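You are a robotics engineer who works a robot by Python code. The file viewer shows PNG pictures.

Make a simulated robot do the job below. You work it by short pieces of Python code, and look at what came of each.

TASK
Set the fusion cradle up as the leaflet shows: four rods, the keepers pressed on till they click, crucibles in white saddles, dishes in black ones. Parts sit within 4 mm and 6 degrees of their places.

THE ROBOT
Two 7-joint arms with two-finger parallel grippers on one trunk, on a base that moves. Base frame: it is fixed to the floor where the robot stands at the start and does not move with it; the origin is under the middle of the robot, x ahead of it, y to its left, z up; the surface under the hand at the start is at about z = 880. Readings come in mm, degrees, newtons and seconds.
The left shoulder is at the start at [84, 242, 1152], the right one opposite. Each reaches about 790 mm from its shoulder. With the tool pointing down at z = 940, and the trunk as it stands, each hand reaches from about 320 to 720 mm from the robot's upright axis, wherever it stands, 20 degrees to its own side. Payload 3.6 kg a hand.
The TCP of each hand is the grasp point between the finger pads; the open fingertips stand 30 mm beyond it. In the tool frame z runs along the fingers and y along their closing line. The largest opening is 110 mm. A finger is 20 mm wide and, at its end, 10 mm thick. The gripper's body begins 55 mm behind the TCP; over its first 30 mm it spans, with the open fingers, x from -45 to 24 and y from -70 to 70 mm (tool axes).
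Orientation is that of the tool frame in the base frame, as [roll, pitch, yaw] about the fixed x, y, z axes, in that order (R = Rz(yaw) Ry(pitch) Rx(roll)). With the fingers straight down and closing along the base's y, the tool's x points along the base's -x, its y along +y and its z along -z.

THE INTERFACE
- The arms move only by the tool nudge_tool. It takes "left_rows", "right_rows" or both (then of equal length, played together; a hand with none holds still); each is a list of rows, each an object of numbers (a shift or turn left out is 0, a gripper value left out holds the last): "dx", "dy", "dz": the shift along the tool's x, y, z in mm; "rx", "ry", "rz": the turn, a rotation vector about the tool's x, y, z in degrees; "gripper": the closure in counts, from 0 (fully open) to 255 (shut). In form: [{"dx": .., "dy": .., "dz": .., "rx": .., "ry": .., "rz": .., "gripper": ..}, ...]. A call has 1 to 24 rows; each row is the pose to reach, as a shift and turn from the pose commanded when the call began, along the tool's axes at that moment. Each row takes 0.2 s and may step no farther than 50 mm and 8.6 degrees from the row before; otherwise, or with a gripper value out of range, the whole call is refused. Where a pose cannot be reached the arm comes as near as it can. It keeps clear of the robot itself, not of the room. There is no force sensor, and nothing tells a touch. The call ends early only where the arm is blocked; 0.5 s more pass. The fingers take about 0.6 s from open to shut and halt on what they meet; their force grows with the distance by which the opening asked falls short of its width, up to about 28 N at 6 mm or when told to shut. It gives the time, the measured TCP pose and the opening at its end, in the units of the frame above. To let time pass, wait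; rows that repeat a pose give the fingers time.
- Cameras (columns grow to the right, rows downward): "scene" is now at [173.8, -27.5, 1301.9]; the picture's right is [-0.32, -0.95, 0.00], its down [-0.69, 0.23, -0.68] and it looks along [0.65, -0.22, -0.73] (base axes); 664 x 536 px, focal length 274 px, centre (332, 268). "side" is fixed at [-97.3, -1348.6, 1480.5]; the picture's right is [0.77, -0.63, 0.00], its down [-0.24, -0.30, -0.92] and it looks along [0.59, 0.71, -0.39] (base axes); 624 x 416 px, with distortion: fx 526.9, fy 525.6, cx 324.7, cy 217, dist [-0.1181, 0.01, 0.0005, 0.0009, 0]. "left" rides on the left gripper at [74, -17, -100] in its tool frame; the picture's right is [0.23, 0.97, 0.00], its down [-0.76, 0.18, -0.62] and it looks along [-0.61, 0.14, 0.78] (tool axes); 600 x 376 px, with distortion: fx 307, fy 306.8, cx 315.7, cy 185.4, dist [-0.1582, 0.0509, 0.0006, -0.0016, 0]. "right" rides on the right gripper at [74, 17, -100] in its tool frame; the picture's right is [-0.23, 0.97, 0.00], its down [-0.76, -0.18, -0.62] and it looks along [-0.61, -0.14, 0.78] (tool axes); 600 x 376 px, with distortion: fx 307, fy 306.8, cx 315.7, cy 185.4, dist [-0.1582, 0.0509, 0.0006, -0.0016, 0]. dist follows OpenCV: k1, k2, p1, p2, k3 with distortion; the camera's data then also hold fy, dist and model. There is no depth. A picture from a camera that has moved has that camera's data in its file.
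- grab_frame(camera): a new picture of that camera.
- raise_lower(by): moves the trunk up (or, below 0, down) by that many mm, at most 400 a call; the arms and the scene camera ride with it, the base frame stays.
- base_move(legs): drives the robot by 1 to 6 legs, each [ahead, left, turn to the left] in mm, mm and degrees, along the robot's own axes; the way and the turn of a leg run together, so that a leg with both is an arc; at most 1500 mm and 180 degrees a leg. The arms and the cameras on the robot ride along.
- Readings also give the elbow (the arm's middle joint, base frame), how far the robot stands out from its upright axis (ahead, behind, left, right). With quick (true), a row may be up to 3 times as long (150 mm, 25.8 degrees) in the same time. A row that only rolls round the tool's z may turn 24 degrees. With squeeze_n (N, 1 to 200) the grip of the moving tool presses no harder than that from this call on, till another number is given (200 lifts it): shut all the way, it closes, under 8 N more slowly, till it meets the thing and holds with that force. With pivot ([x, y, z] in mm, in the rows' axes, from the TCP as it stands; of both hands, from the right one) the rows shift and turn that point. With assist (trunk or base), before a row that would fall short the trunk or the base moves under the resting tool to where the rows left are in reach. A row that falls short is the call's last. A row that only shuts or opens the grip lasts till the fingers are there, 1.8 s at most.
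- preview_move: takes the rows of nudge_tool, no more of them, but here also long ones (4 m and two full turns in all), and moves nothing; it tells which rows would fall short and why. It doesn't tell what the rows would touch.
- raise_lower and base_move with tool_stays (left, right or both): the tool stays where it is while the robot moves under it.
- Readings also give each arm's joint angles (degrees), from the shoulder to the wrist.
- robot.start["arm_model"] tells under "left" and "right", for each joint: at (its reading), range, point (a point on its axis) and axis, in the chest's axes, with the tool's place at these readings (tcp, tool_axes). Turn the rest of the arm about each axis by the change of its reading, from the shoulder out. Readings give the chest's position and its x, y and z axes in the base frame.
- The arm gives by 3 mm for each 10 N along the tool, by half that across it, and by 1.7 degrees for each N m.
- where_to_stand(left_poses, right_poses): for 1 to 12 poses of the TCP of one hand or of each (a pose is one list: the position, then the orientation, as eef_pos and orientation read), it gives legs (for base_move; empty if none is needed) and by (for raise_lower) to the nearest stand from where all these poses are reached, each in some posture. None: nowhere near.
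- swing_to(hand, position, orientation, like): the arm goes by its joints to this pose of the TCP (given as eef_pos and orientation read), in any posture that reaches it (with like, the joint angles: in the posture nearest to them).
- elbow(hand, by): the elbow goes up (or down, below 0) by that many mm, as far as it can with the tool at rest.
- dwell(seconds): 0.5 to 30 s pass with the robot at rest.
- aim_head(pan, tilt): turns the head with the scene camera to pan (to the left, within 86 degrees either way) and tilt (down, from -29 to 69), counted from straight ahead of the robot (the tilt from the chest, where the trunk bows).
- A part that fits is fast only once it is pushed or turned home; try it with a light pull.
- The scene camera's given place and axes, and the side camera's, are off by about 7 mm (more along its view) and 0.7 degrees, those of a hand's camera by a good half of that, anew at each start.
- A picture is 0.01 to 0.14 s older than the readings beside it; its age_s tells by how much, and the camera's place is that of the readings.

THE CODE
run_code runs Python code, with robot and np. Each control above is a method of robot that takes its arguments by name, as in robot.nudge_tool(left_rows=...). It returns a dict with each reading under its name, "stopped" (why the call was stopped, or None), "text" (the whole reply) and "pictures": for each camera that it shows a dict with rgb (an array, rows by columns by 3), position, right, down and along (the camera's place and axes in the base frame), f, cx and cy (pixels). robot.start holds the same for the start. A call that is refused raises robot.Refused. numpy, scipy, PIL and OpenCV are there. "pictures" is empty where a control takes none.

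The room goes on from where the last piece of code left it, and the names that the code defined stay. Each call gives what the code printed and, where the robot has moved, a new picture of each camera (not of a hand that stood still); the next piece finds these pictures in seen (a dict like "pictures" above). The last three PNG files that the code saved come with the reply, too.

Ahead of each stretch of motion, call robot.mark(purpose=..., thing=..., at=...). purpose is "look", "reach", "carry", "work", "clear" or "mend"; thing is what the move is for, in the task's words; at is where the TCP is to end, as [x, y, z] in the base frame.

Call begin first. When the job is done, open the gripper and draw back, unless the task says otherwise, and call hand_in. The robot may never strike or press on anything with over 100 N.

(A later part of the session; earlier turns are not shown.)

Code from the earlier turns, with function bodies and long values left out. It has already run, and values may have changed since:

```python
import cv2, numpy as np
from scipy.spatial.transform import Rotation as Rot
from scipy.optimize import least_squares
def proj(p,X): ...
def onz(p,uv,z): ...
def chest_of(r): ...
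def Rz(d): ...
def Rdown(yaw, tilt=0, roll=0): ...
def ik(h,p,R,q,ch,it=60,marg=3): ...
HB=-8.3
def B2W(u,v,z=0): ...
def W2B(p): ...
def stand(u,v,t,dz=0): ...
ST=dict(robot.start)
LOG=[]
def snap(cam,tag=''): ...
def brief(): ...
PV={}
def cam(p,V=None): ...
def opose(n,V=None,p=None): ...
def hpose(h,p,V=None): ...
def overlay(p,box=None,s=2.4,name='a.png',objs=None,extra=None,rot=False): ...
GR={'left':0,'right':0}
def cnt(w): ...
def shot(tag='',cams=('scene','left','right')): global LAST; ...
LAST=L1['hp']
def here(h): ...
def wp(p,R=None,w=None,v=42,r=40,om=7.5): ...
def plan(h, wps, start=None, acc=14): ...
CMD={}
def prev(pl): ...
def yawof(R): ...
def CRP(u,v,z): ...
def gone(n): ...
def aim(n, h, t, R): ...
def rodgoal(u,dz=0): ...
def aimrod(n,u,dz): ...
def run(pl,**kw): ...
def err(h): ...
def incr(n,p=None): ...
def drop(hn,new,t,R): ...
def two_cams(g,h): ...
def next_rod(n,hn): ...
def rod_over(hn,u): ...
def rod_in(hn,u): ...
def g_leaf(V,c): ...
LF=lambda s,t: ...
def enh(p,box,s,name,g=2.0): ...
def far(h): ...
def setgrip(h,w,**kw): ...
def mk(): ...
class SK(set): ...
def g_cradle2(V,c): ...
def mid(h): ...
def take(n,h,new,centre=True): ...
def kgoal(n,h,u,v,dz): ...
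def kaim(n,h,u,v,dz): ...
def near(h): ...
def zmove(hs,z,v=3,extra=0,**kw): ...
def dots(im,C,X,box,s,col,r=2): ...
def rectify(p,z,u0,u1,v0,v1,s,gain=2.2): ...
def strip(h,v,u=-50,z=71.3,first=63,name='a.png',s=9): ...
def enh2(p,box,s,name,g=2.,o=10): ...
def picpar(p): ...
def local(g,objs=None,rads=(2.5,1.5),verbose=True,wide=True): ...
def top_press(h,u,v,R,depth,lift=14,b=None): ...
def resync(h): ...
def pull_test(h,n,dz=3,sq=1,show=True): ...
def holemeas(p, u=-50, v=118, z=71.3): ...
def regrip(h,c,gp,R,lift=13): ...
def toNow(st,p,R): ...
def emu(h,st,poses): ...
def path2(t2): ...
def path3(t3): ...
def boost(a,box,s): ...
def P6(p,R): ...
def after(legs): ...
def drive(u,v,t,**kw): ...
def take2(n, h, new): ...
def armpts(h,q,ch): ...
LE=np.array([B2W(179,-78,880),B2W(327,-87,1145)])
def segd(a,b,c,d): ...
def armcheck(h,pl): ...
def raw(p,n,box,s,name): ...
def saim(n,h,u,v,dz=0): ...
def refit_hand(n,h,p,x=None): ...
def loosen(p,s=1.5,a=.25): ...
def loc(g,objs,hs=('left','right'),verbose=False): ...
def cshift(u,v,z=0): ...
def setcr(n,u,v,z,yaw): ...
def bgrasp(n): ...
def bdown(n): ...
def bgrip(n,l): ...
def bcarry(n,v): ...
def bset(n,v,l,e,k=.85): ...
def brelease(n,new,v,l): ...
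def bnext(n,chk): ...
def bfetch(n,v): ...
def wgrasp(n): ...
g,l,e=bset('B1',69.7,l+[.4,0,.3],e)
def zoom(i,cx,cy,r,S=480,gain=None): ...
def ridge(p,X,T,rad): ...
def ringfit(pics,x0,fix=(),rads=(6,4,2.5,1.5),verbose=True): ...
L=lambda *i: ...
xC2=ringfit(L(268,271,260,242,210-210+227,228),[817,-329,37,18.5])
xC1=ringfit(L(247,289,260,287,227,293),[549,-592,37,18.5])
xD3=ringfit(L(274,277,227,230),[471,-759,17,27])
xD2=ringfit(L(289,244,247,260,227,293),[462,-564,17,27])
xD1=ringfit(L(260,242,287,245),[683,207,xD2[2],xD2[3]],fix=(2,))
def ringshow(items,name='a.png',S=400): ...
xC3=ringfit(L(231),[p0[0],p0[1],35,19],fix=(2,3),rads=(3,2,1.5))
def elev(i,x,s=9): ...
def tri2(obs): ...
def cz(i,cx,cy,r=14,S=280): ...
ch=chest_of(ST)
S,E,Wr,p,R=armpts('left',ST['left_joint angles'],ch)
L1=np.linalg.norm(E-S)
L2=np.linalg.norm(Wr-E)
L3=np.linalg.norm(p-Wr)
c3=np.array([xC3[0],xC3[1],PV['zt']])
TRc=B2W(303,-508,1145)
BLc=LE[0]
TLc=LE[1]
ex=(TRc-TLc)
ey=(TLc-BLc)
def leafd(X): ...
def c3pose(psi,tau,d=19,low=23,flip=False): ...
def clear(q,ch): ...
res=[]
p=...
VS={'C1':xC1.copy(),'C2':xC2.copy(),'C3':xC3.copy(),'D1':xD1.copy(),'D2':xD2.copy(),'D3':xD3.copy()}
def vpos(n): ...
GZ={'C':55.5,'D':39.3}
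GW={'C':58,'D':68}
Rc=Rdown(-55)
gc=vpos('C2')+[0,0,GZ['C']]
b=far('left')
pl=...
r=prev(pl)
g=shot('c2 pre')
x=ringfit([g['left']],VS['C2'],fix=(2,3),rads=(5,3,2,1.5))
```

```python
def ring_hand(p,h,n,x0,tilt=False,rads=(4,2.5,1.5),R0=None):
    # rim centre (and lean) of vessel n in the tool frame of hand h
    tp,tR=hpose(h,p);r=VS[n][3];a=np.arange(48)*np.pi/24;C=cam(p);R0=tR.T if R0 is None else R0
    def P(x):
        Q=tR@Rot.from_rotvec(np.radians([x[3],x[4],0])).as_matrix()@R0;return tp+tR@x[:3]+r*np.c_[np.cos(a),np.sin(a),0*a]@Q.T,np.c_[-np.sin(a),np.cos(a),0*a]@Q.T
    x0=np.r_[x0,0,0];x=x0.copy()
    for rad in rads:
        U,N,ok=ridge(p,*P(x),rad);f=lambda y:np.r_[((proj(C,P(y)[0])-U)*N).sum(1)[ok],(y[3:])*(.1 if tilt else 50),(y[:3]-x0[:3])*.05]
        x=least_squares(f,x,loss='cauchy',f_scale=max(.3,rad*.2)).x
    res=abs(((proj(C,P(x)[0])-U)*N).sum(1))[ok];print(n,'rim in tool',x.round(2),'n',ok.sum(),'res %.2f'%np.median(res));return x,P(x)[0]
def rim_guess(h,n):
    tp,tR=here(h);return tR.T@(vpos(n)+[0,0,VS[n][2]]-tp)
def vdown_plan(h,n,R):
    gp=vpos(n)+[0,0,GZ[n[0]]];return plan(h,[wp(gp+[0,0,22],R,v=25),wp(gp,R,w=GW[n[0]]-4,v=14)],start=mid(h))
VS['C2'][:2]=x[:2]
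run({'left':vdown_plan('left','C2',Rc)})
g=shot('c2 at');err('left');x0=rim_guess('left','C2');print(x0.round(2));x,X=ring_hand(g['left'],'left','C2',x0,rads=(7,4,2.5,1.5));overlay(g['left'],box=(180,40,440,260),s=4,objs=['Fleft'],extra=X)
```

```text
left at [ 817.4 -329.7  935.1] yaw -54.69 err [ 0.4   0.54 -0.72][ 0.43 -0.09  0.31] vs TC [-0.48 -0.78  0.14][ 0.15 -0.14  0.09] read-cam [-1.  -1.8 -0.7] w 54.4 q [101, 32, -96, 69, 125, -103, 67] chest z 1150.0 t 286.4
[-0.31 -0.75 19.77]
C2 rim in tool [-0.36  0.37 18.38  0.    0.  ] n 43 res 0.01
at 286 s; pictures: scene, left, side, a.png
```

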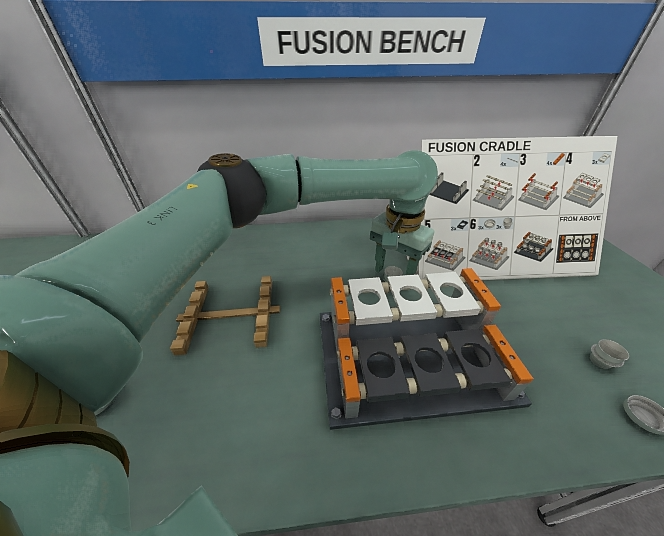

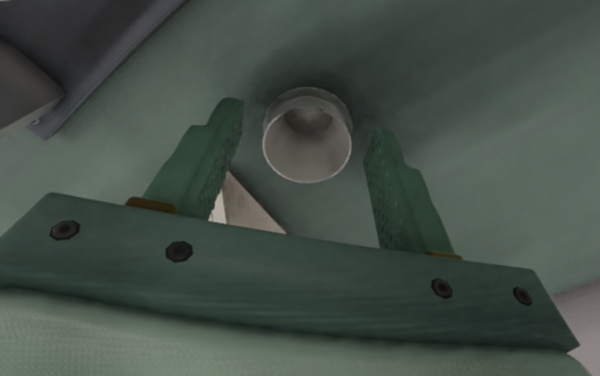

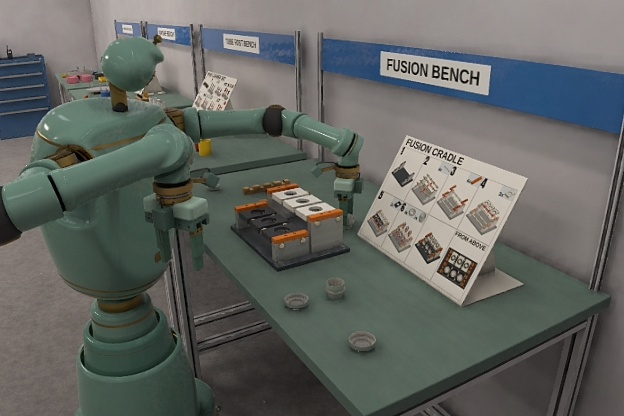

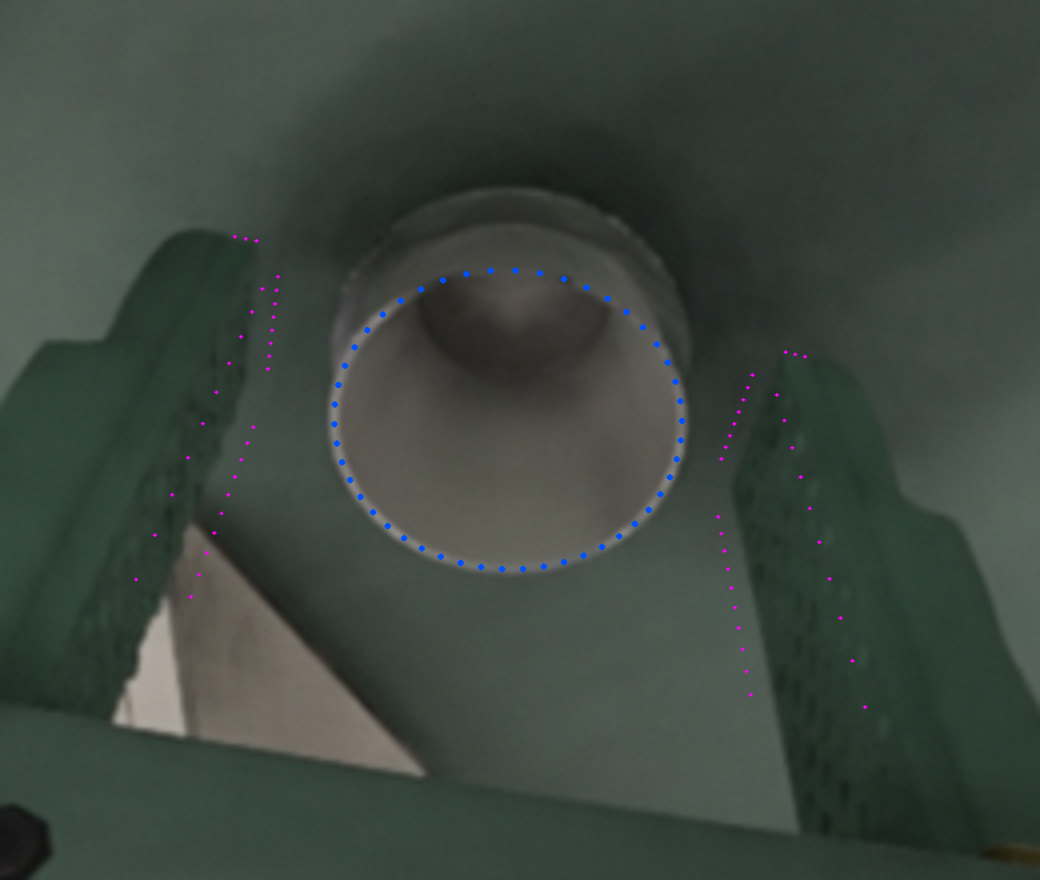

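```python
def vgrip(hs,xs,zt_,sq=12):
    pl={}
    for h in hs:
        b=CMD[h];x=xs[h];p=b[0]+b[1]@np.array([x[0],x[1],x[2]-zt_[h]])*.8;pl[h]=([(p,b[1],GR[h]),(p,b[1],255)],b)
    run(pl,squeeze_n=sq);print('w',[ST[h+'_width'] for h in hs])
vgrip(['left'],{'left':x},{'left':19.7})
b=CMD['left'];run({'left':([(b[0]+[0,0,z],b[1],255) for z in(3,11,22,28)],b)})
g=shot('c2 lifted');err('left');xh,X=ring_hand(g['left'],'left','C2',[0,0,19.7],tilt=True);overlay(g['left'],box=(180,40,440,260),s=4,objs=['Fleft'],extra=X)
```

```text
w [37.3]
left at [ 817.  -329.4  964.9] yaw -54.65 err [-0.41  0.96  0.01][0.1  0.1  0.35] vs TC [-1.32 -0.21  0.88][-0.18  0.05  0.13] read-cam [-0.2 -0.6 -0.5] w 37.3 q [104, 33, -96, 70, 128, -107, 69] chest z 1150.0 t 289.1
C2 rim in tool [-0.62  0.46 23.1   4.   -6.43] n 42 res 0.36
at 289 s; pictures: scene, left, side, a.png
```

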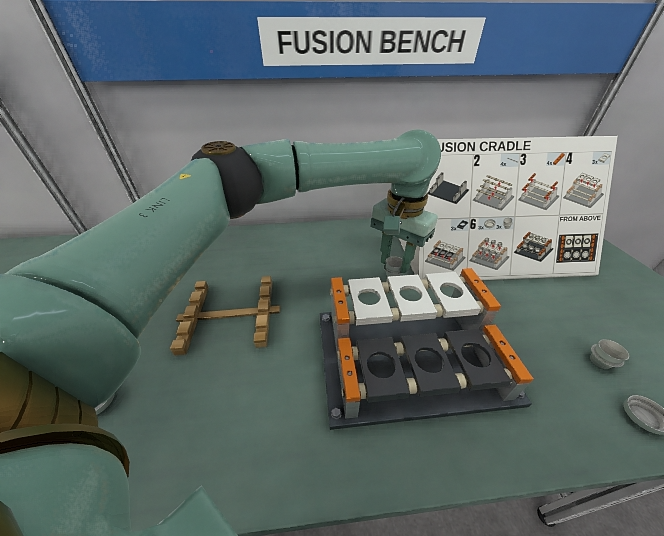

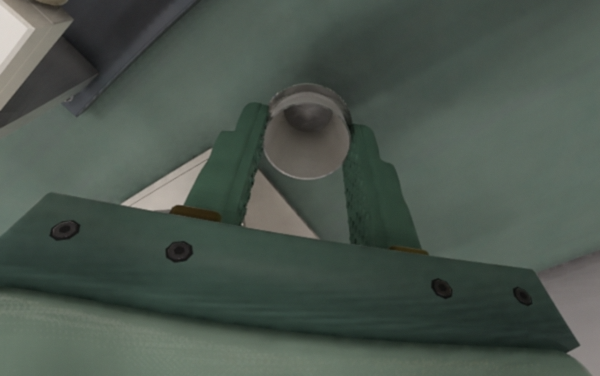

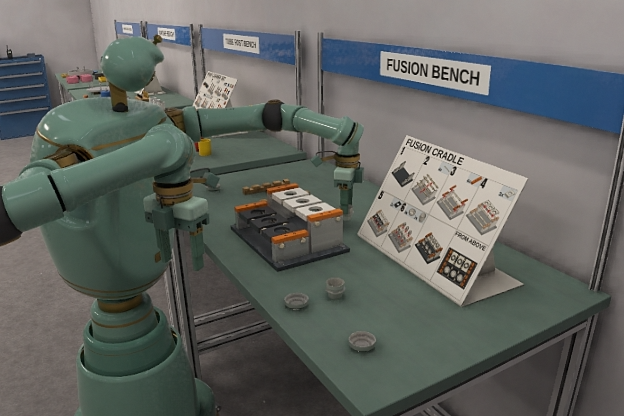

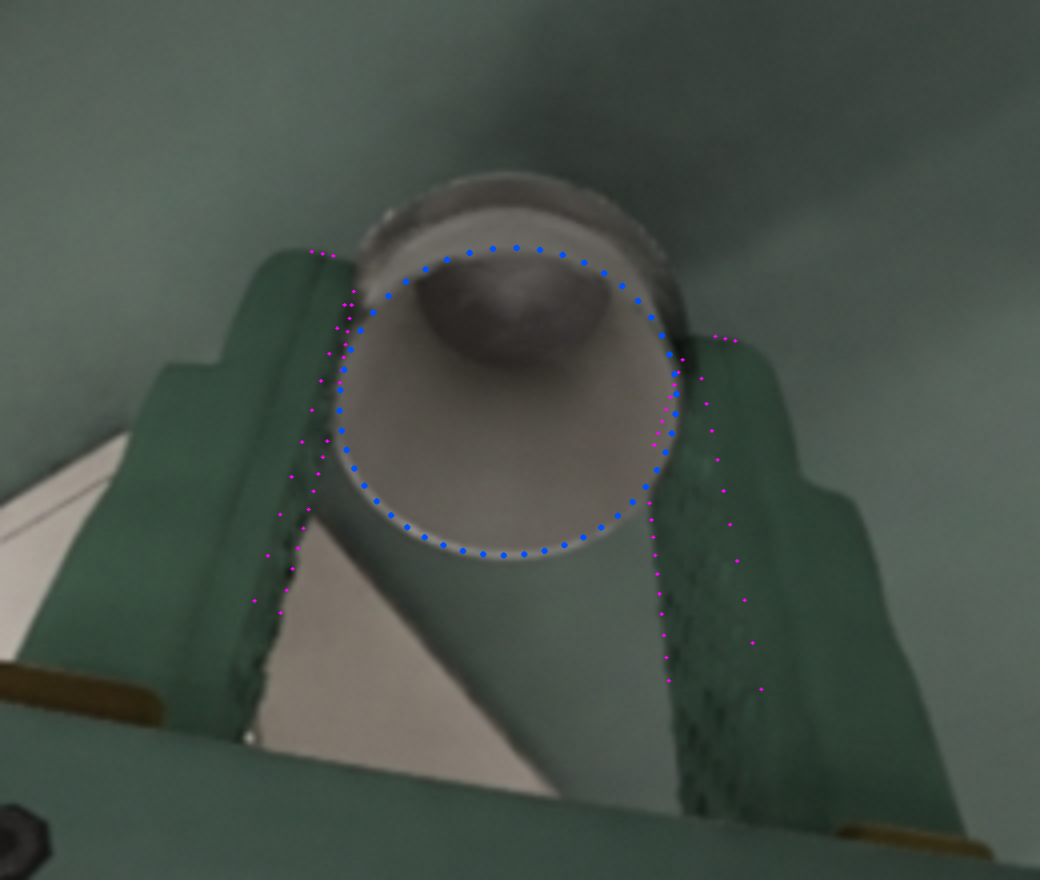

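```python
xh,X=ring_hand(g['left'],'left','C2',[0,0,21],tilt=False,rads=(2.5,1.5,1.2))
RIMZ={'C':101.7-18.5+35,'D':66.7-6+14.7}
def hole(n):
    t,R=opose(n);l=Rz(-PV['cr:a'])@(t-CRP(0,0,0));return l[:2]
def vaim(n,sad,xh,R):
    u,v=hole(sad);return CRP(u,v,RIMZ[n[0]])-R@xh[:3]
def vcheck(h,n,sad,xh):
    tp,tR=here(h);l=Rz(-PV['cr:a'])@(tp+tR@xh[:3]-CRP(0,0,0));d=l-[*hole(sad),RIMZ[n[0]]];print(n,'rim minus seat (u,v,z)',d.round(2));return d
Rp=Rdown(-48);t=vaim('C2','WR',xh,Rp);robot.mark(purpose='carry',thing='crucible',at=t.tolist())
b=far('left');pl={'left':plan('left',[wp(b[0]+[-15,0,98],v=34,r=45),wp(t+[0,0,48],Rp,r=25,v=34),wp(t+[0,0,26],Rp,v=18)],start=b)};r=prev(pl);assert 'every row' in r['text']
print([(np.round(Rz(-PV['cr:a'])@(p-CRP(0,0,0)))).astype(int).tolist() for p,_,_ in pl['left'][0]])
run(pl);g=shot('c2 over');loc(g,['WR'],['left'],True);incr('WR');err('left')
xh,X=ring_hand(g['left'],'left','C2',xh[:3],rads=(2.5,1.5,1.2));d=vcheck('left','C2','WR',xh);overlay(g['left'],s=2,extra=X)
```

```text
C2 rim in tool [-1.73  0.28 22.7   0.   -0.  ] n 34 res 0.19
rows {'left': 9} | every row is in reach
[[179, -17, 94], [175, -18, 118], [169, -19, 151], [150, -26, 177], [120, -39, 184], [89, -52, 186], [62, -63, 187], [49, -68, 176], [49, -68, 167]]
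362 scene cr:139/0.21 R1:20/0.23 R2:18/0.27 R3:21/0.69 R4:19/0.47 KL:64/0.22 KR3:64/0.13 KRH:47/0.18 KLH:64/0.25 WM:75/0.17 WL:79/0.23 WR:71/0.23 BR:71/0.20 BM:69/0.23 BL:73/0.27
363 left cr:11/0.23 R3:8/0.60 R4:12/0.74 KR3:15/0.25 KRH:29/0.45 WM:55/0.28 WL:26/0.45 WR:48/0.13 BR:4/0.87 Fleft:50/0.39
WR in cradle u,v,z [ 50.54 -69.26  86.59] rx,ry,yaw [-0.47 -0.1  -0.07]
left at [ 680.1 -360.9 1047.5] yaw -48.01 err [0.93 0.13 0.27][-0.46 -0.01 -0.01] vs TC [-0.07 -0.82 -0.03][-0.46 -0.01 -0.01] read-cam [ 0.1  0.4 -1.9] w 37.3 q [118, 23, -99, 81, 141, -109, 97] chest z 1150.0 t 291.3
C2 rim in tool [-1.67  0.23 22.37  0.   -0.  ] n 32 res 0.25
C2 rim minus seat (u,v,z) [ 6.700e-01 -1.000e-02  2.661e+01]
at 291 s; pictures: scene, left, side, a.png
```

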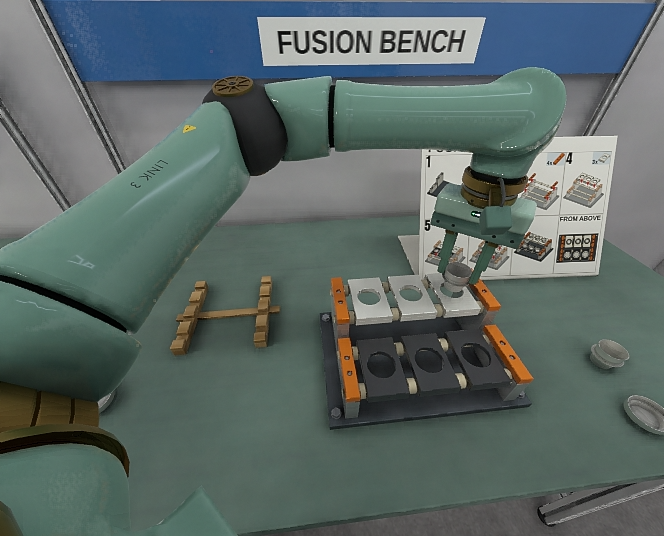

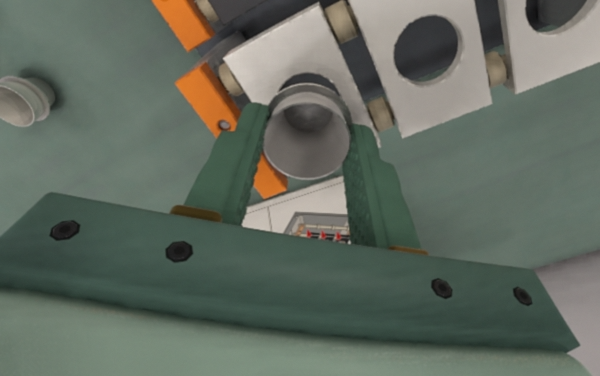

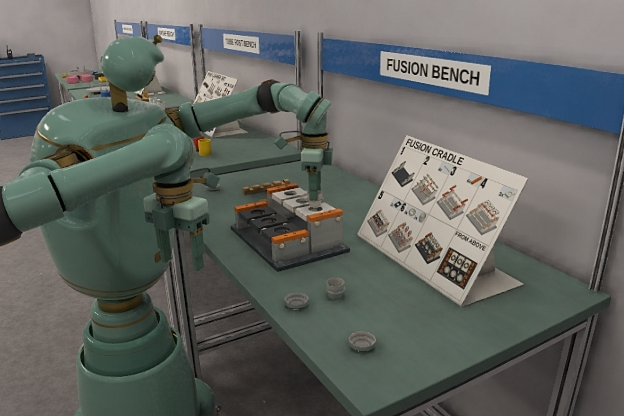

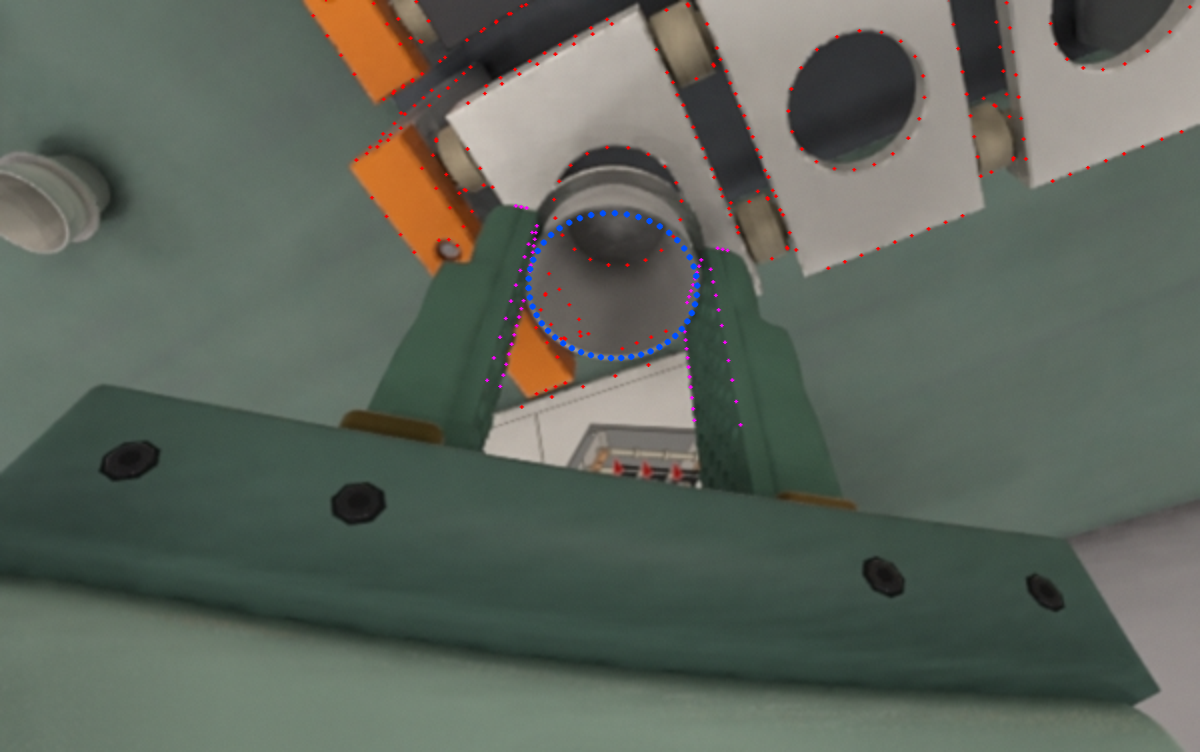

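```python
def vlower_plan(h,d,end=0.):
    b=CMD[h];gp=b[0]-cshift(d[0]*.9,d[1]*.9,d[2]);H=d[2];return ([(gp+[0,0,z],b[1],255) for z in(H-3,H*.62,H*.36,H*.16,1.5+end,end)],b)
run({'left':vlower_plan('left',d,-.3)})
g=shot('c2 down');loc(g,['WR'],['left']);incr('WR');err('left')
xh2,X=ring_hand(g['left'],'left','C2',xh[:3],rads=(2.5,1.5,1.2));d=vcheck('left','C2','WR',xh2);overlay(g['left'],box=(180,40,440,260),s=4,objs=[]);overlay(g['scene'],box=(420,250,500,320),s=10,objs=[],name='b.png',extra=X[::3])
```

```text
WR in cradle u,v,z [ 50.03 -69.03  86.28] rx,ry,yaw [-0.95 -0.04 -0.07]
left at [ 678.9 -360.8 1021. ] yaw -47.95 err [0.27 0.19 0.65][-0.56 -0.    0.05] vs TC [-0.73 -0.76  0.35][-0.56 -0.    0.05] read-cam [ 0.2 -0.3 -0.3] w 36.9 q [115, 23, -100, 83, 137, -106, 97] chest z 1150.0 t 292.7
C2 rim in tool [-1.14  0.24 20.91  0.   -0.  ] n 27 res 0.24
C2 rim minus seat (u,v,z) [-0.48  0.05  1.55]
at 293 s; pictures: scene, left, side, a.png, b.png
```

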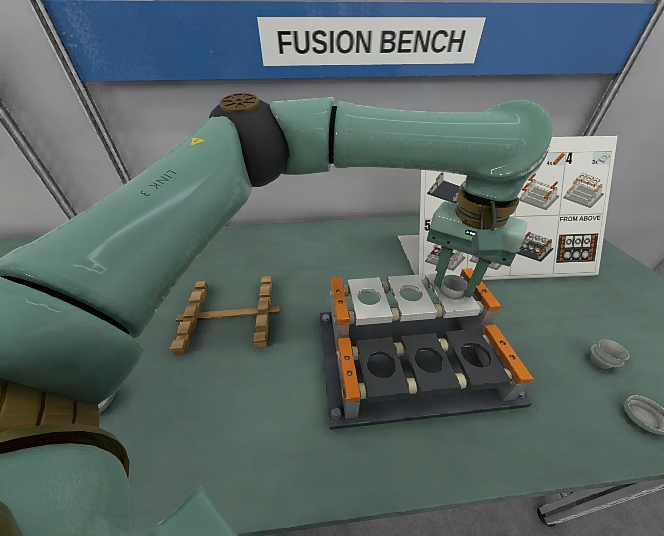

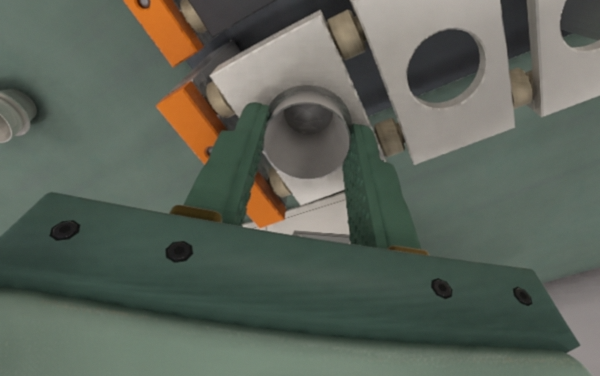

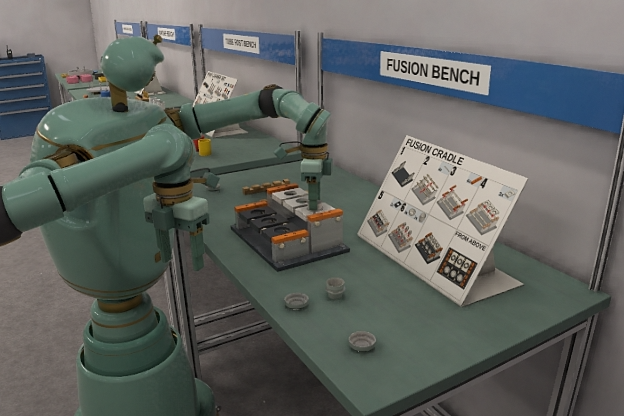

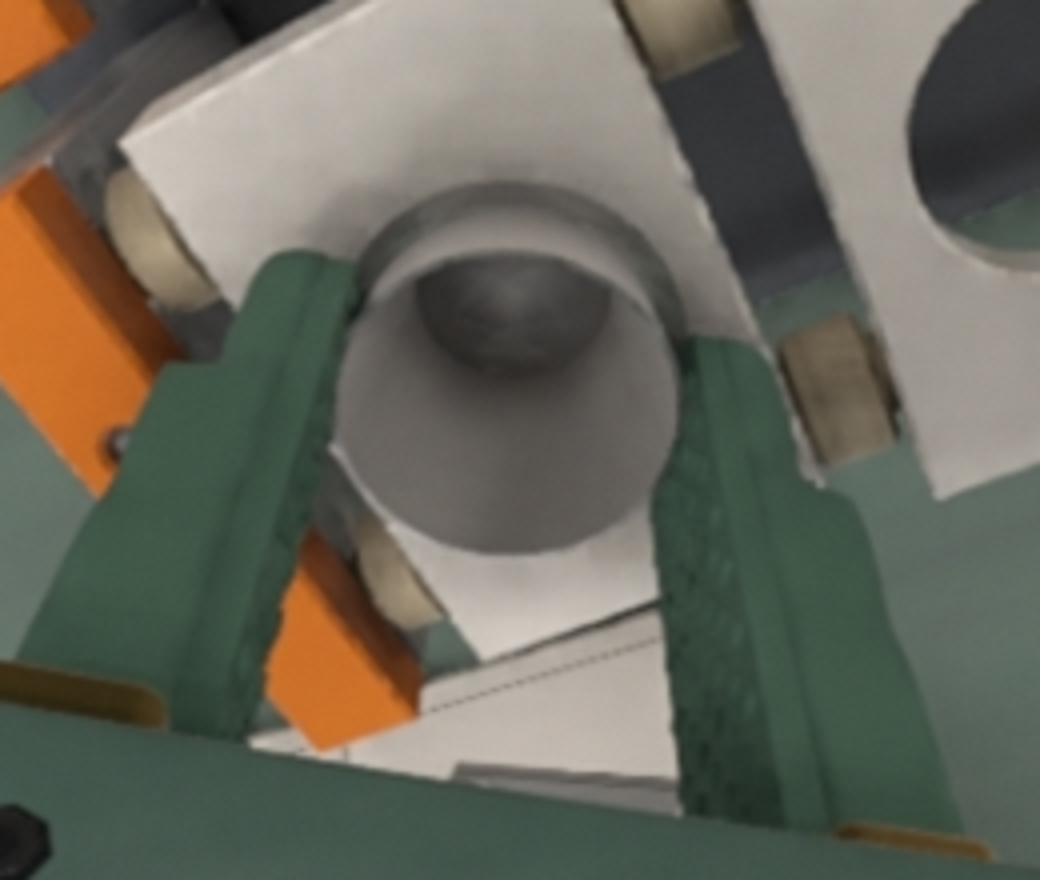

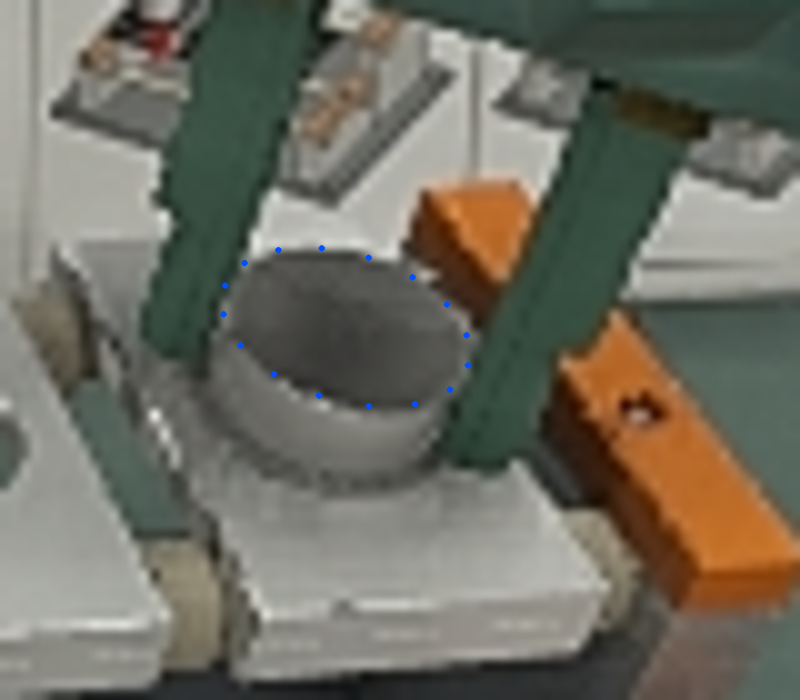

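```python
b=CMD['left'];robot.mark(purpose='clear',thing='crucible',at=B2W(170,50,1070).tolist())
run({'left':([(b[0],b[1],cnt(52))],b)})
pl={'left':plan('left',[wp(b[0]+[0,0,45],v=25,r=25),wp(B2W(170,50,1070),Rdown(5),w=60)],start=b)};r=prev(pl);assert 'every row' in r['text'];run(pl)
g=shot('c2 set');loc(g,['WR'],['left']);incr('WR');err('left')
def seatfit(pics,n,sad,fix=(3,)):
    c=CRP(*hole(sad),0);x=ringfit(pics,[c[0],c[1],RIMZ[n[0]],VS[n][3]],fix=fix,rads=(2.5,1.5,1.2),verbose=False);l=Rz(-PV['cr:a'])@(np.r_[x[:2],0]-CRP(0,0,0));print(n,'rim u,v,z',l[:2].round(1),x[2].round(1),'hole',hole(sad).round(1));return x
x=seatfit([g['scene']],'C2','WR',fix=(2,3));overlay(g['scene'],box=(420,250,500,320),s=10,objs=[],name='b.png')
def c3path(psi=14,tau=64):
    p,R=c3pose(psi,tau,flip=True);hd=Rz(HB-90+psi)@[1,0,0]
    return [wp(B2W(300,40,1035),Rdown(65,-28),r=80,om=8.2),wp(p-190*hd+[0,0,62],Rdown(yawof(R) if False else HB+90+psi,-tau+6),r=60,om=8.2),wp(p-75*hd+[0,0,22],R,v=32),wp(p,R,v=18)]
for st in[(-409,60,-64),(-409,30,-62)]:
    chh=stand(*st);tr,b0=plan('left',c3path(),start=here('left'));q=np.array([100,80,-80,115,150,-135,90.]);out=[]
    for p,R,_ in[(*b0,0)]+tr:
        q,e=ik('left',p,R,q,chh);c=clear(q,chh);out.append((round(e),int(c[0]),int(c[1]),int(c[2][2]),int(q[4]),int(q[6])))
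    print(st,out);print(emu('left',st,[(B2W(60,-150,1070),Rdown(-60)),b0]+[t[:2] for t in tr[::2]]+[tr[-1][:2]])['text'][:400])
```

```text
rows {'left': 11} | every row is in reach
WR in cradle u,v,z [ 49.6  -69.27  86.64] rx,ry,yaw [ 0.1  -0.01  0.06]
left at [ 814.8 -259.8 1070.9] yaw 5.26 err [-0.6   0.26  0.93][-0.2   0.09  0.26] vs TC [-1.6  -0.69  0.63][-0.2   0.09  0.26] read-cam [ 0.5  0.2 -1.2] w 59.9 q [129, 42, -113, 84, 145, -108, 130] chest z 1150.0 t 296.1
C2 rim u,v,z [ 48.2 -69.2] 118.2 hole [ 49.6 -69.3]
(-409, 60, -64) [(0, 196, 148, 1158, 156, 143), (0, 192, 145, 1157, 155, 143), (0, 185, 139, 1156, 154, 143), (0, 176, 131, 1153, 153, 144), (0, 169, 122, 1151, 151, 145), (0, 164, 116, 1149, 150, 146), (0, 163, 112, 1147, 149, 147), (0, 163, 108, 1146, 148, 148), (0, 164, 106, 1145, 147, 150), (0, 165, 104, 1144, 146, 151), (0, 167, 101, 1141, 145, 150), (0, 167, 96, 1137, 143, 147), (0, 163, 90, 1133, 142, 143), (0, 156, 83, 1130, 142, 140), (0, 146, 76, 1127, 144, 136), (0, 135, 71, 1125, 146, 133), (0, 116, 68, 1131, 154, 124), (4, 95, 64, 1134, 161, 118), (24, 69, 48, 1143, 161, 117), (0, 73, 66, 1102, 161, 115), (0, 66, 65, 1091, 157, 117), (0, 60, 64, 1082, 154, 118), (0, 51, 64, 1075, 152, 118), (0, 37, 67, 1069, 150, 118), (0, 30, 70, 1067, 150, 118)]
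left hand would fall short: row 12, 13, 14, 15 (row 12: joint 3, 5 at its end (1 is at the shoulder); short by 55.0 mm and 3.0 degrees; another posture of the arm reaches the last pose; with assist the robot looks for a place from which the rows are in reach)
(-409, 30, -62) [(0, 196, 148, 1158, 156, 139), (0, 192, 145, 1157, 155, 140), (0, 185, 139, 1155, 154, 140), (0, 176, 131, 1153, 153, 141), (0, 169, 122, 1151, 152, 142), (0, 164, 116, 1149, 151, 143), (0, 163, 112, 1148, 150, 144), (0, 163, 108, 1147, 149, 146), (0, 164, 106, 1146, 148, 148), (0, 165, 104, 1145, 147, 149), (0, 167, 101, 1142, 146, 148), (0, 167, 96, 1138, 145, 145), (0, 163, 90, 1134, 144, 141), (0, 156, 83, 1131, 145, 138), (0, 146, 76, 1128, 146, 134), (0, 135, 71, 1126, 148, 130), (0, 115, 68, 1131, 156, 123), (4, 95, 64, 1131, 161, 118), (24, 69, 48, 1140, 161, 117), (0, 73, 67, 1100, 161, 115), (0, 66, 65, 1089, 156, 117), (0, 59, 64, 1080, 153, 118), (0, 50, 64, 1072, 150, 119), (0, 37, 67, 1066, 148, 119), (0, 29, 70, 1064, 148, 119)]
left hand would fall short: row 12, 13, 14, 15 (row 12: joint 3, 5 at its end (1 is at the shoulder); short by 55.0 mm and 3.0 degrees; another posture of the arm reaches the last pose; with assist the robot looks for a place from which the rows are in reach)
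at 296 s; pictures: scene, left, side, b.png
```

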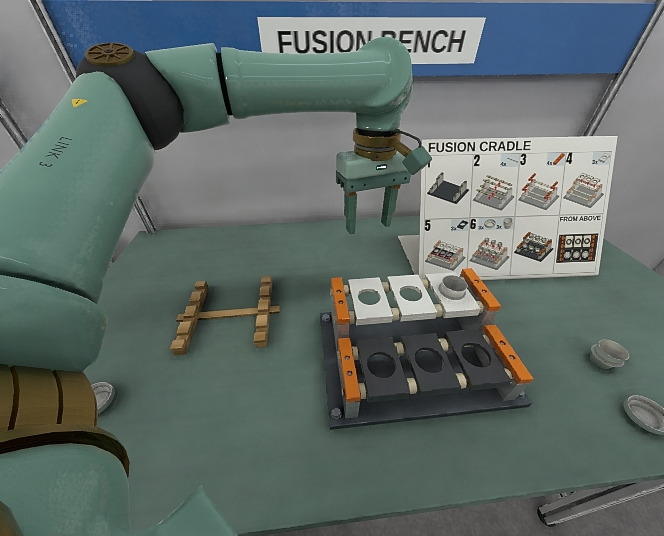

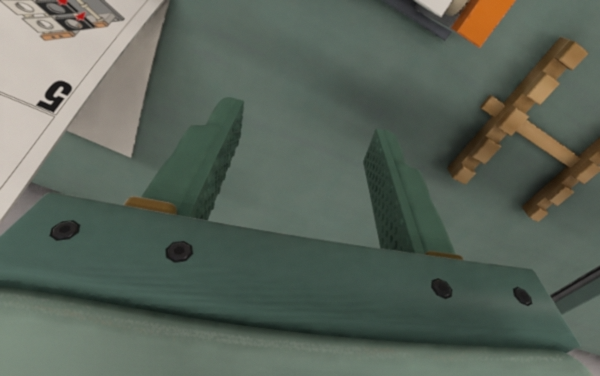

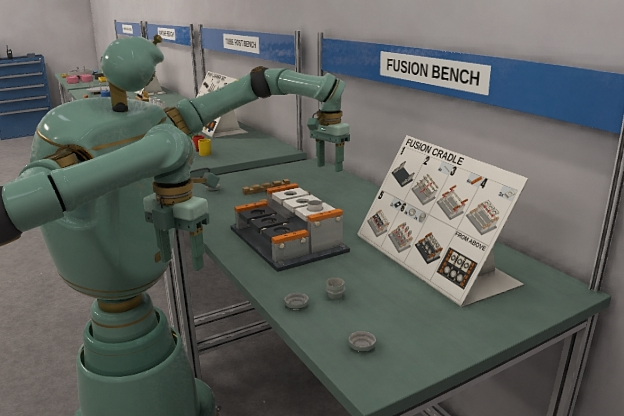

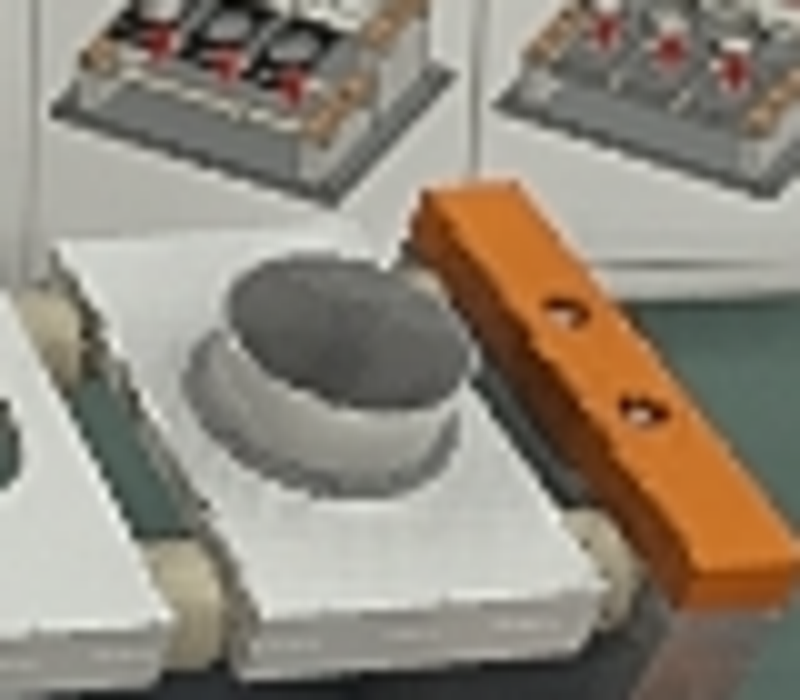

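```python
pC3,RC3=c3pose(14,64,flip=True);robot.mark(purpose='reach',thing='crucible',at=pC3.tolist())
r=drive(-410,50,-62,tool_stays='left')
g=shot('stand C2');loc(g,[]);resync('left');resync('right');brief()
pl={'left':plan('left',c3path(),start=far('left'))};r=prev(pl)
```

```text
leg [ 160.5 -106.3  -17.5]
None base bench [-406.6  102.5] -57.1
left [815.7, -260.1, 1069.4] [179.8, -0.2, -175.2] w 59.9 q [152.4, 90.7, -119.1, 116.6, 156.8, -143.5, 154.6] el [799.9, 8.2, 1153.0]
right [124.7, -635.1, 1059.5] [-179.9, -0.1, 12.2] w 65.7 q [120.8, 71.2, -93.1, 119.7, -120.2, 125.4, -72.0] el [-141.6, -531.4, 1188.0]
t 299.6 base [252.5, -124.9, -65.4] chest [279.2, -183.7, 1150.3]
rows {'left': 24} | left hand would fall short: row 24 (row 24: the arm is stretched; short by 10.0 mm and 0.0 degrees; the last pose is in reach with the trunk moved by -150.0 mm; with assist the robot looks for a place from which the rows are in reach)
at 300 s; pictures: scene, right, side
```

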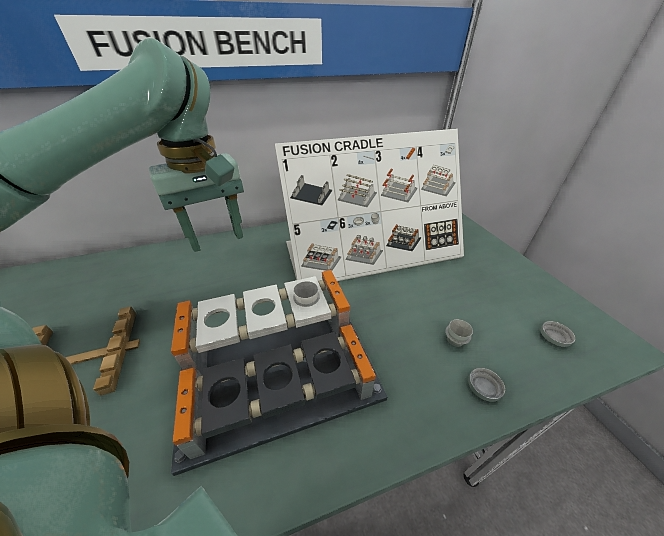

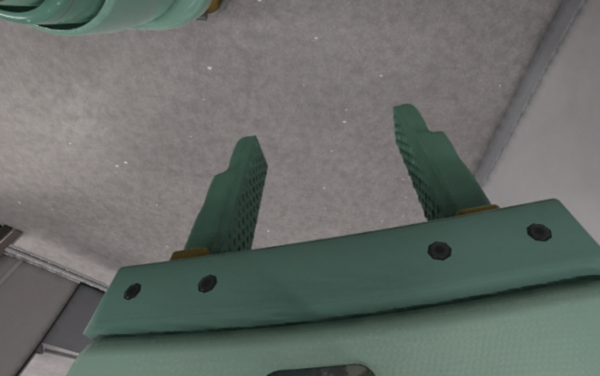

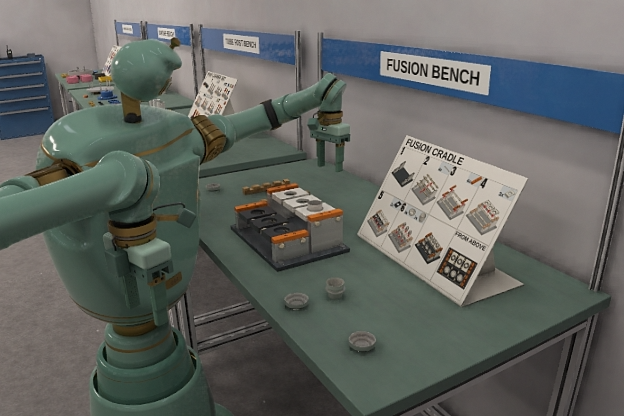

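```python
print({k:v for k,v in ST.items() if k not in('arm_model','chest axes')})
for st in[(-409,50,-62),(-409,30,-60)]:
    x0,y0,h0=ST['robot x, y, heading'];o=B2W(st[0],st[1]);Q=Rz(HB+st[2]-h0);p,R=here('left');ps=Q@(p-[x0,y0,0])+[o[0],o[1],0];Rs=Q@R
    print(st,'hand rides to',W2B(ps).round())
    tr,b0=plan('left',c3path(),start=(ps,Rs));idx=np.round(np.linspace(0,len(tr)-1,24)).astype(int)
    print(len(tr),emu('left',st,[tr[i][:2] for i in idx])['text'][:300])
```

```text
{'stopped': None, 'text': 'taken', 'time': 299.6, 'left_eef_pos': [815.7, -260.1, 1069.4], 'left_orientation': [179.8, -0.2, -175.2], 'left_width': 59.9, 'left_joint angles': [152.4, 90.7, -119.1, 116.6, 156.8, -143.5, 154.6], 'left_elbow': [799.9, 8.2, 1153.0], 'right_eef_pos': [124.7, -635.1, 1059.5], 'right_orientation': [-179.9, -0.1, 12.2], 'right_width': 65.7, 'right_joint angles': [120.8, 71.2, -93.1, 119.7, -120.2, 125.4, -72.0], 'right_elbow': [-141.6, -531.4, 1188.0], 'trunk travel left (down, up)': [-263.0, 500.0], 'robot x, y, heading': [252.5, -124.9, -65.4], 'stands out': [470.0, 306.0, 617.0, 594.0], 'chest position': [279.2, -183.7, 1150.3], 'head pan, tilt': [37.9, 39.9], 'pictures': {'scene': {'position': array([ 173.8,  -27.5, 1301.9]), 'right': array([-3.213e-01, -9.470e-01,  1.000e-04]), 'down': array([-0.6923,  0.2348, -0.6824]), 'along': array([ 0.6462, -0.2193, -0.731 ]), 'f': 274.4, 'cx': 332.0, 'cy': 268.0, 'age_s': 0.099, 'rgb': array([[[ 15,  25,  12],
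        [ 76,  87,  72],
        [ 94, 106,  89],
        ...,
        [142, 141, 144],
        [141, 141, 143],
        [141, 141, 144]],

       [[148, 163, 147],
        [138, 154, 137],
        [134, 149, 133],
        ...,
        [142, 141, 144],
        [140, 140, 143],
        [141, 140, 143]],

       [[129, 149, 132],
        [128, 148, 132],
        [124, 144, 128],
        ...,
        [141, 141, 144],
        [141, 141, 144],
        [140, 139, 142]],

       ...,

       [[116, 113, 110],
        [113, 110, 108],
        [114, 111, 110],
        ...,
        [ 65,  74,  68],
        [ 62,  72,  67],
        [ 61,  72,  67]],

       [[115, 112, 109],
        [116, 113, 111],
        [119, 116, 114],
        ...,
        [ 63,  73,  67],
        [ 61,  71,  65],
        [ 60,  71,  65]],

       [[116, 113, 111],
        [116, 112, 110],
        [112, 109, 106],
        ...,
        [ 64,  73,  67],
        [ 61,  72,  65],
        [ 62,  73,  66]]], shape=(536, 664, 3), dtype=uint8)}, 'right': {'position': array([ 333. , -167.2, 1269.6]), 'right': array([2.272e-01, 9.738e-01, 1.000e-04]), 'down': array([ 0.7627, -0.178 ,  0.6217]), 'along': array([ 0.6055, -0.1411, -0.7832]), 'f': 307.0, 'cx': 315.7, 'cy': 185.4, 'fy': 306.8, 'dist': array([-0.1582,  0.0509,  0.0006, -0.0016,  0.    ]), 'model': 'radial', 'age_s': 0.107, 'rgb': array([[[103,  98,  99],
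        [101,  97,  97],
        [101,  98,  96],
        ...,
        [111, 106, 105],
        [111, 106, 105],
        [109, 105, 104]],

       [[103,  99,  98],
        [102,  97,  97],
        [ 99,  95,  94],
        ...,
        [112, 107, 105],
        [110, 105, 103],
        [110, 104, 103]],

       [[105, 100,  99],
        [105, 100, 100],
        [102,  96,  97],
        ...,
        [113, 108, 106],
        [111, 106, 103],
        [110, 104, 102]],

       ...,

       [[143, 140, 141],
        [144, 140, 141],
        [144, 140, 141],
        ...,
        [109, 129, 116],
        [110, 129, 116],
        [110, 130, 116]],

       [[143, 139, 140],
        [144, 139, 140],
        [144, 140, 141],
        ...,
        [109, 130, 116],
        [109, 129, 115],
        [108, 129, 114]],

       [[144, 140, 140],
        [144, 140, 140],
        [143, 139, 140],
        ...,
        [108, 129, 115],
        [109, 130, 116],
        [109, 130, 115]]], shape=(376, 600, 3), dtype=uint8)}, 'left': {'position': array([ 445.1,  118.5, 1284.8]), 'right': array([-2.276e-01,  9.737e-01, -4.000e-04]), 'down': array([0.7617, 0.1783, 0.6229]), 'along': array([ 0.6066,  0.1415, -0.7823]), 'f': 307.0, 'cx': 315.7, 'cy': 185.4, 'fy': 306.8, 'dist': array([-0.1582,  0.0509,  0.0006, -0.0016,  0.    ]), 'model': 'radial', 'age_s': 0.091, 'rgb': array([[[ 84,  86,  91],
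        [ 83,  85,  90],
        [ 84,  86,  90],
        ...,
        [137, 126, 123],
        [138, 128, 124],
        [138, 128, 124]],

       [[ 81,  83,  89],
        [ 84,  86,  91],
        [ 82,  84,  89],
        ...,
        [139, 128, 125],
        [136, 126, 122],
        [135, 125, 122]],

       [[ 83,  86,  92],
        [ 82,  85,  90],
        [ 83,  86,  90],
        ...,
        [136, 126, 123],
        [134, 124, 120],
        [133, 124, 120]],

       ...,

       [[112, 128, 115],
        [112, 129, 115],
        [111, 128, 114],
        ...,
        [212, 201, 192],
        [175, 159, 148],
        [148, 127, 114]],

       [[110, 127, 113],
        [113, 130, 116],
        [112, 129, 115],
        ...,
        [219, 210, 201],
        [192, 181, 170],
        [155, 141, 129]],

       [[113, 129, 115],
        [111, 128, 113],
        [112, 129, 114],
        ...,
        [223, 216, 206],
        [212, 202, 191],
        [175, 163, 151]]], shape=(376, 600, 3), dtype=uint8)}, 'side': {'position': array([  -97.3, -1348.6,  1480.5]), 'right': array([ 0.7731, -0.6343,  0.    ]), 'down': array([-0.2447, -0.2983, -0.9226]), 'along': array([ 0.5852,  0.7132, -0.3858]), 'f': 526.9, 'cx': 324.7, 'cy': 217.0, 'fy': 525.6, 'dist': array([-0.1181,  0.01  ,  0.0005,  0.0009,  0.    ]), 'model': 'radial', 'age_s': 0.107, 'rgb': array([[[161, 155, 152],
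        [163, 156, 154],
        [163, 155, 154],
        ...,
        [157, 150, 149],
        [158, 151, 150],
        [158, 150, 148]],

       [[161, 154, 152],
        [163, 156, 153],
        [162, 154, 152],
        ...,
        [159, 151, 149],
        [159, 152, 150],
        [159, 152, 149]],

       [[162, 155, 153],
        [162, 155, 153],
        [161, 155, 152],
        ...,
        [157, 148, 147],
        [159, 150, 149],
        [158, 150, 148]],

       ...,

       [[ 45,  63,  52],
        [ 34,  51,  39],
        [ 38,  55,  43],
        ...,
        [ 92,  86,  86],
        [ 93,  88,  86],
        [ 92,  88,  86]],

       [[ 93, 112, 100],
        [ 65,  83,  71],
        [ 44,  62,  50],
        ...,
        [ 92,  87,  85],
        [ 93,  88,  86],
        [ 94,  90,  88]],

       [[ 85, 107,  92],
        [ 90, 110,  96],
        [ 84, 103,  90],
        ...,
        [ 93,  87,  86],
        [ 92,  88,  86],
        [ 94,  90,  87]]], shape=(416, 624, 3), dtype=uint8)}}, 'taken': '', "left joints allow a turn about the tool's z of": [340.0, -60.0], "right joints allow a turn about the tool's z of": [270.0, -100.0], 'stopped in row 22 (left hand)': 'the arm was blocked; the commanded pose is now the measured one', 'cut short': 'leg 1'}
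(-409, 50, -62) hand rides to [ 160.  -53. 1071.]
25 every row is in reach
(-409, 30, -60) hand rides to [ 164.  -53. 1071.]
24 left hand would fall short: row 18, 19, 20, 21, 22, 23, 24 (row 18: joint 3, 5 at its end (1 is at the shoulder); short by 34.0 mm and 2.0 degrees; another posture of the arm reaches the last pose; with assist the robot looks for a place from which the rows are in reach)
at 300 s; pictures: scene, side
```

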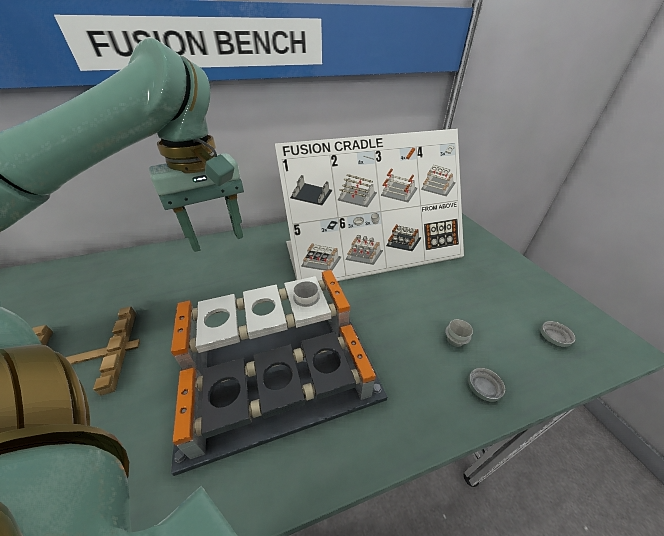

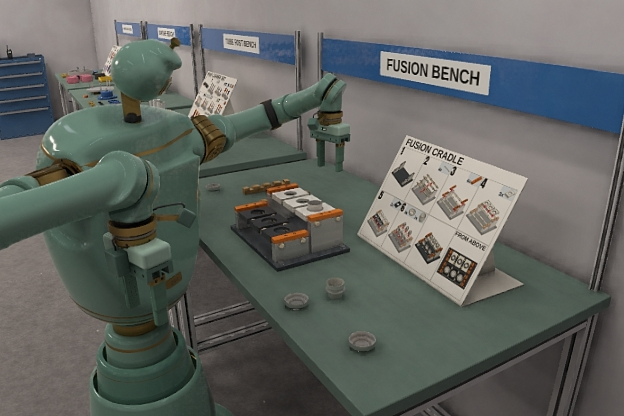

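```python
ST.pop('pictures',None)
def onplane(C,u,P0,n):
    X=onz(C,u,C['position'][2]-100 if True else 0);d=X-C['position']
    f=lambda y:proj(C,(P0+y[0]*n[0]+y[1]*n[1])[None])[0]-u;r=least_squares(f,[0,10.]);return P0+r.x[0]*n[0]+r.x[1]*n[1]
eu=np.cross([0,0,1],ex/np.linalg.norm(ex));G0=B2W(355.5,-171.5,883.3)
for i,u in[(231,(141,207)),(231,(178,153)),(234,(122,202)),(243,(207,197)),(243,(225,165))]: print(i,W2B(onplane(cam(LOG[i]),np.array(u,float),G0,[eu,np.array([0,0,1.])])).round())
tp,tR=here('left');C=cam(LAST['left'])
for u in[(52,193),(533,269),(578,345)]: print((tR.T@(onplane(C,np.array(u,float),tp-55*tR[:,2]+20*tR[:,0],[tR[:,0],tR[:,1]])-tp)).round(1))
# outline of the hand against the scene picture
box=[(x,y,z) for x in(-16,16) for y in(-53,53) for z in(-55,-72,-100)]+[(-45,y,z) for y in(-20,20) for z in(-55,-100)]+[(74,-17,-100)]
overlay(LAST['scene'],box=(130,40,280,260),s=4,objs=[],extra=tp+np.array(box)@tR.T,name='a.png')
ps=snap('side','hand');overlay(dict(ps,hp={}),box=(290,60,370,180),s=7,objs=[],extra=tp+np.array(box)@tR.T,name='b.png')
```

```text
231 [ 330. -170.  973.]
231 [ 343. -171.  931.]
234 [ 342. -171.  931.]
243 [ 319. -169. 1000.]
243 [ 334. -170.  950.]
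[ 23.4 -53.6 -55. ]
[ 23.6  54.2 -55. ]
[-13.9 106.8 -55. ]
at 300 s; pictures: a.png, b.png
```

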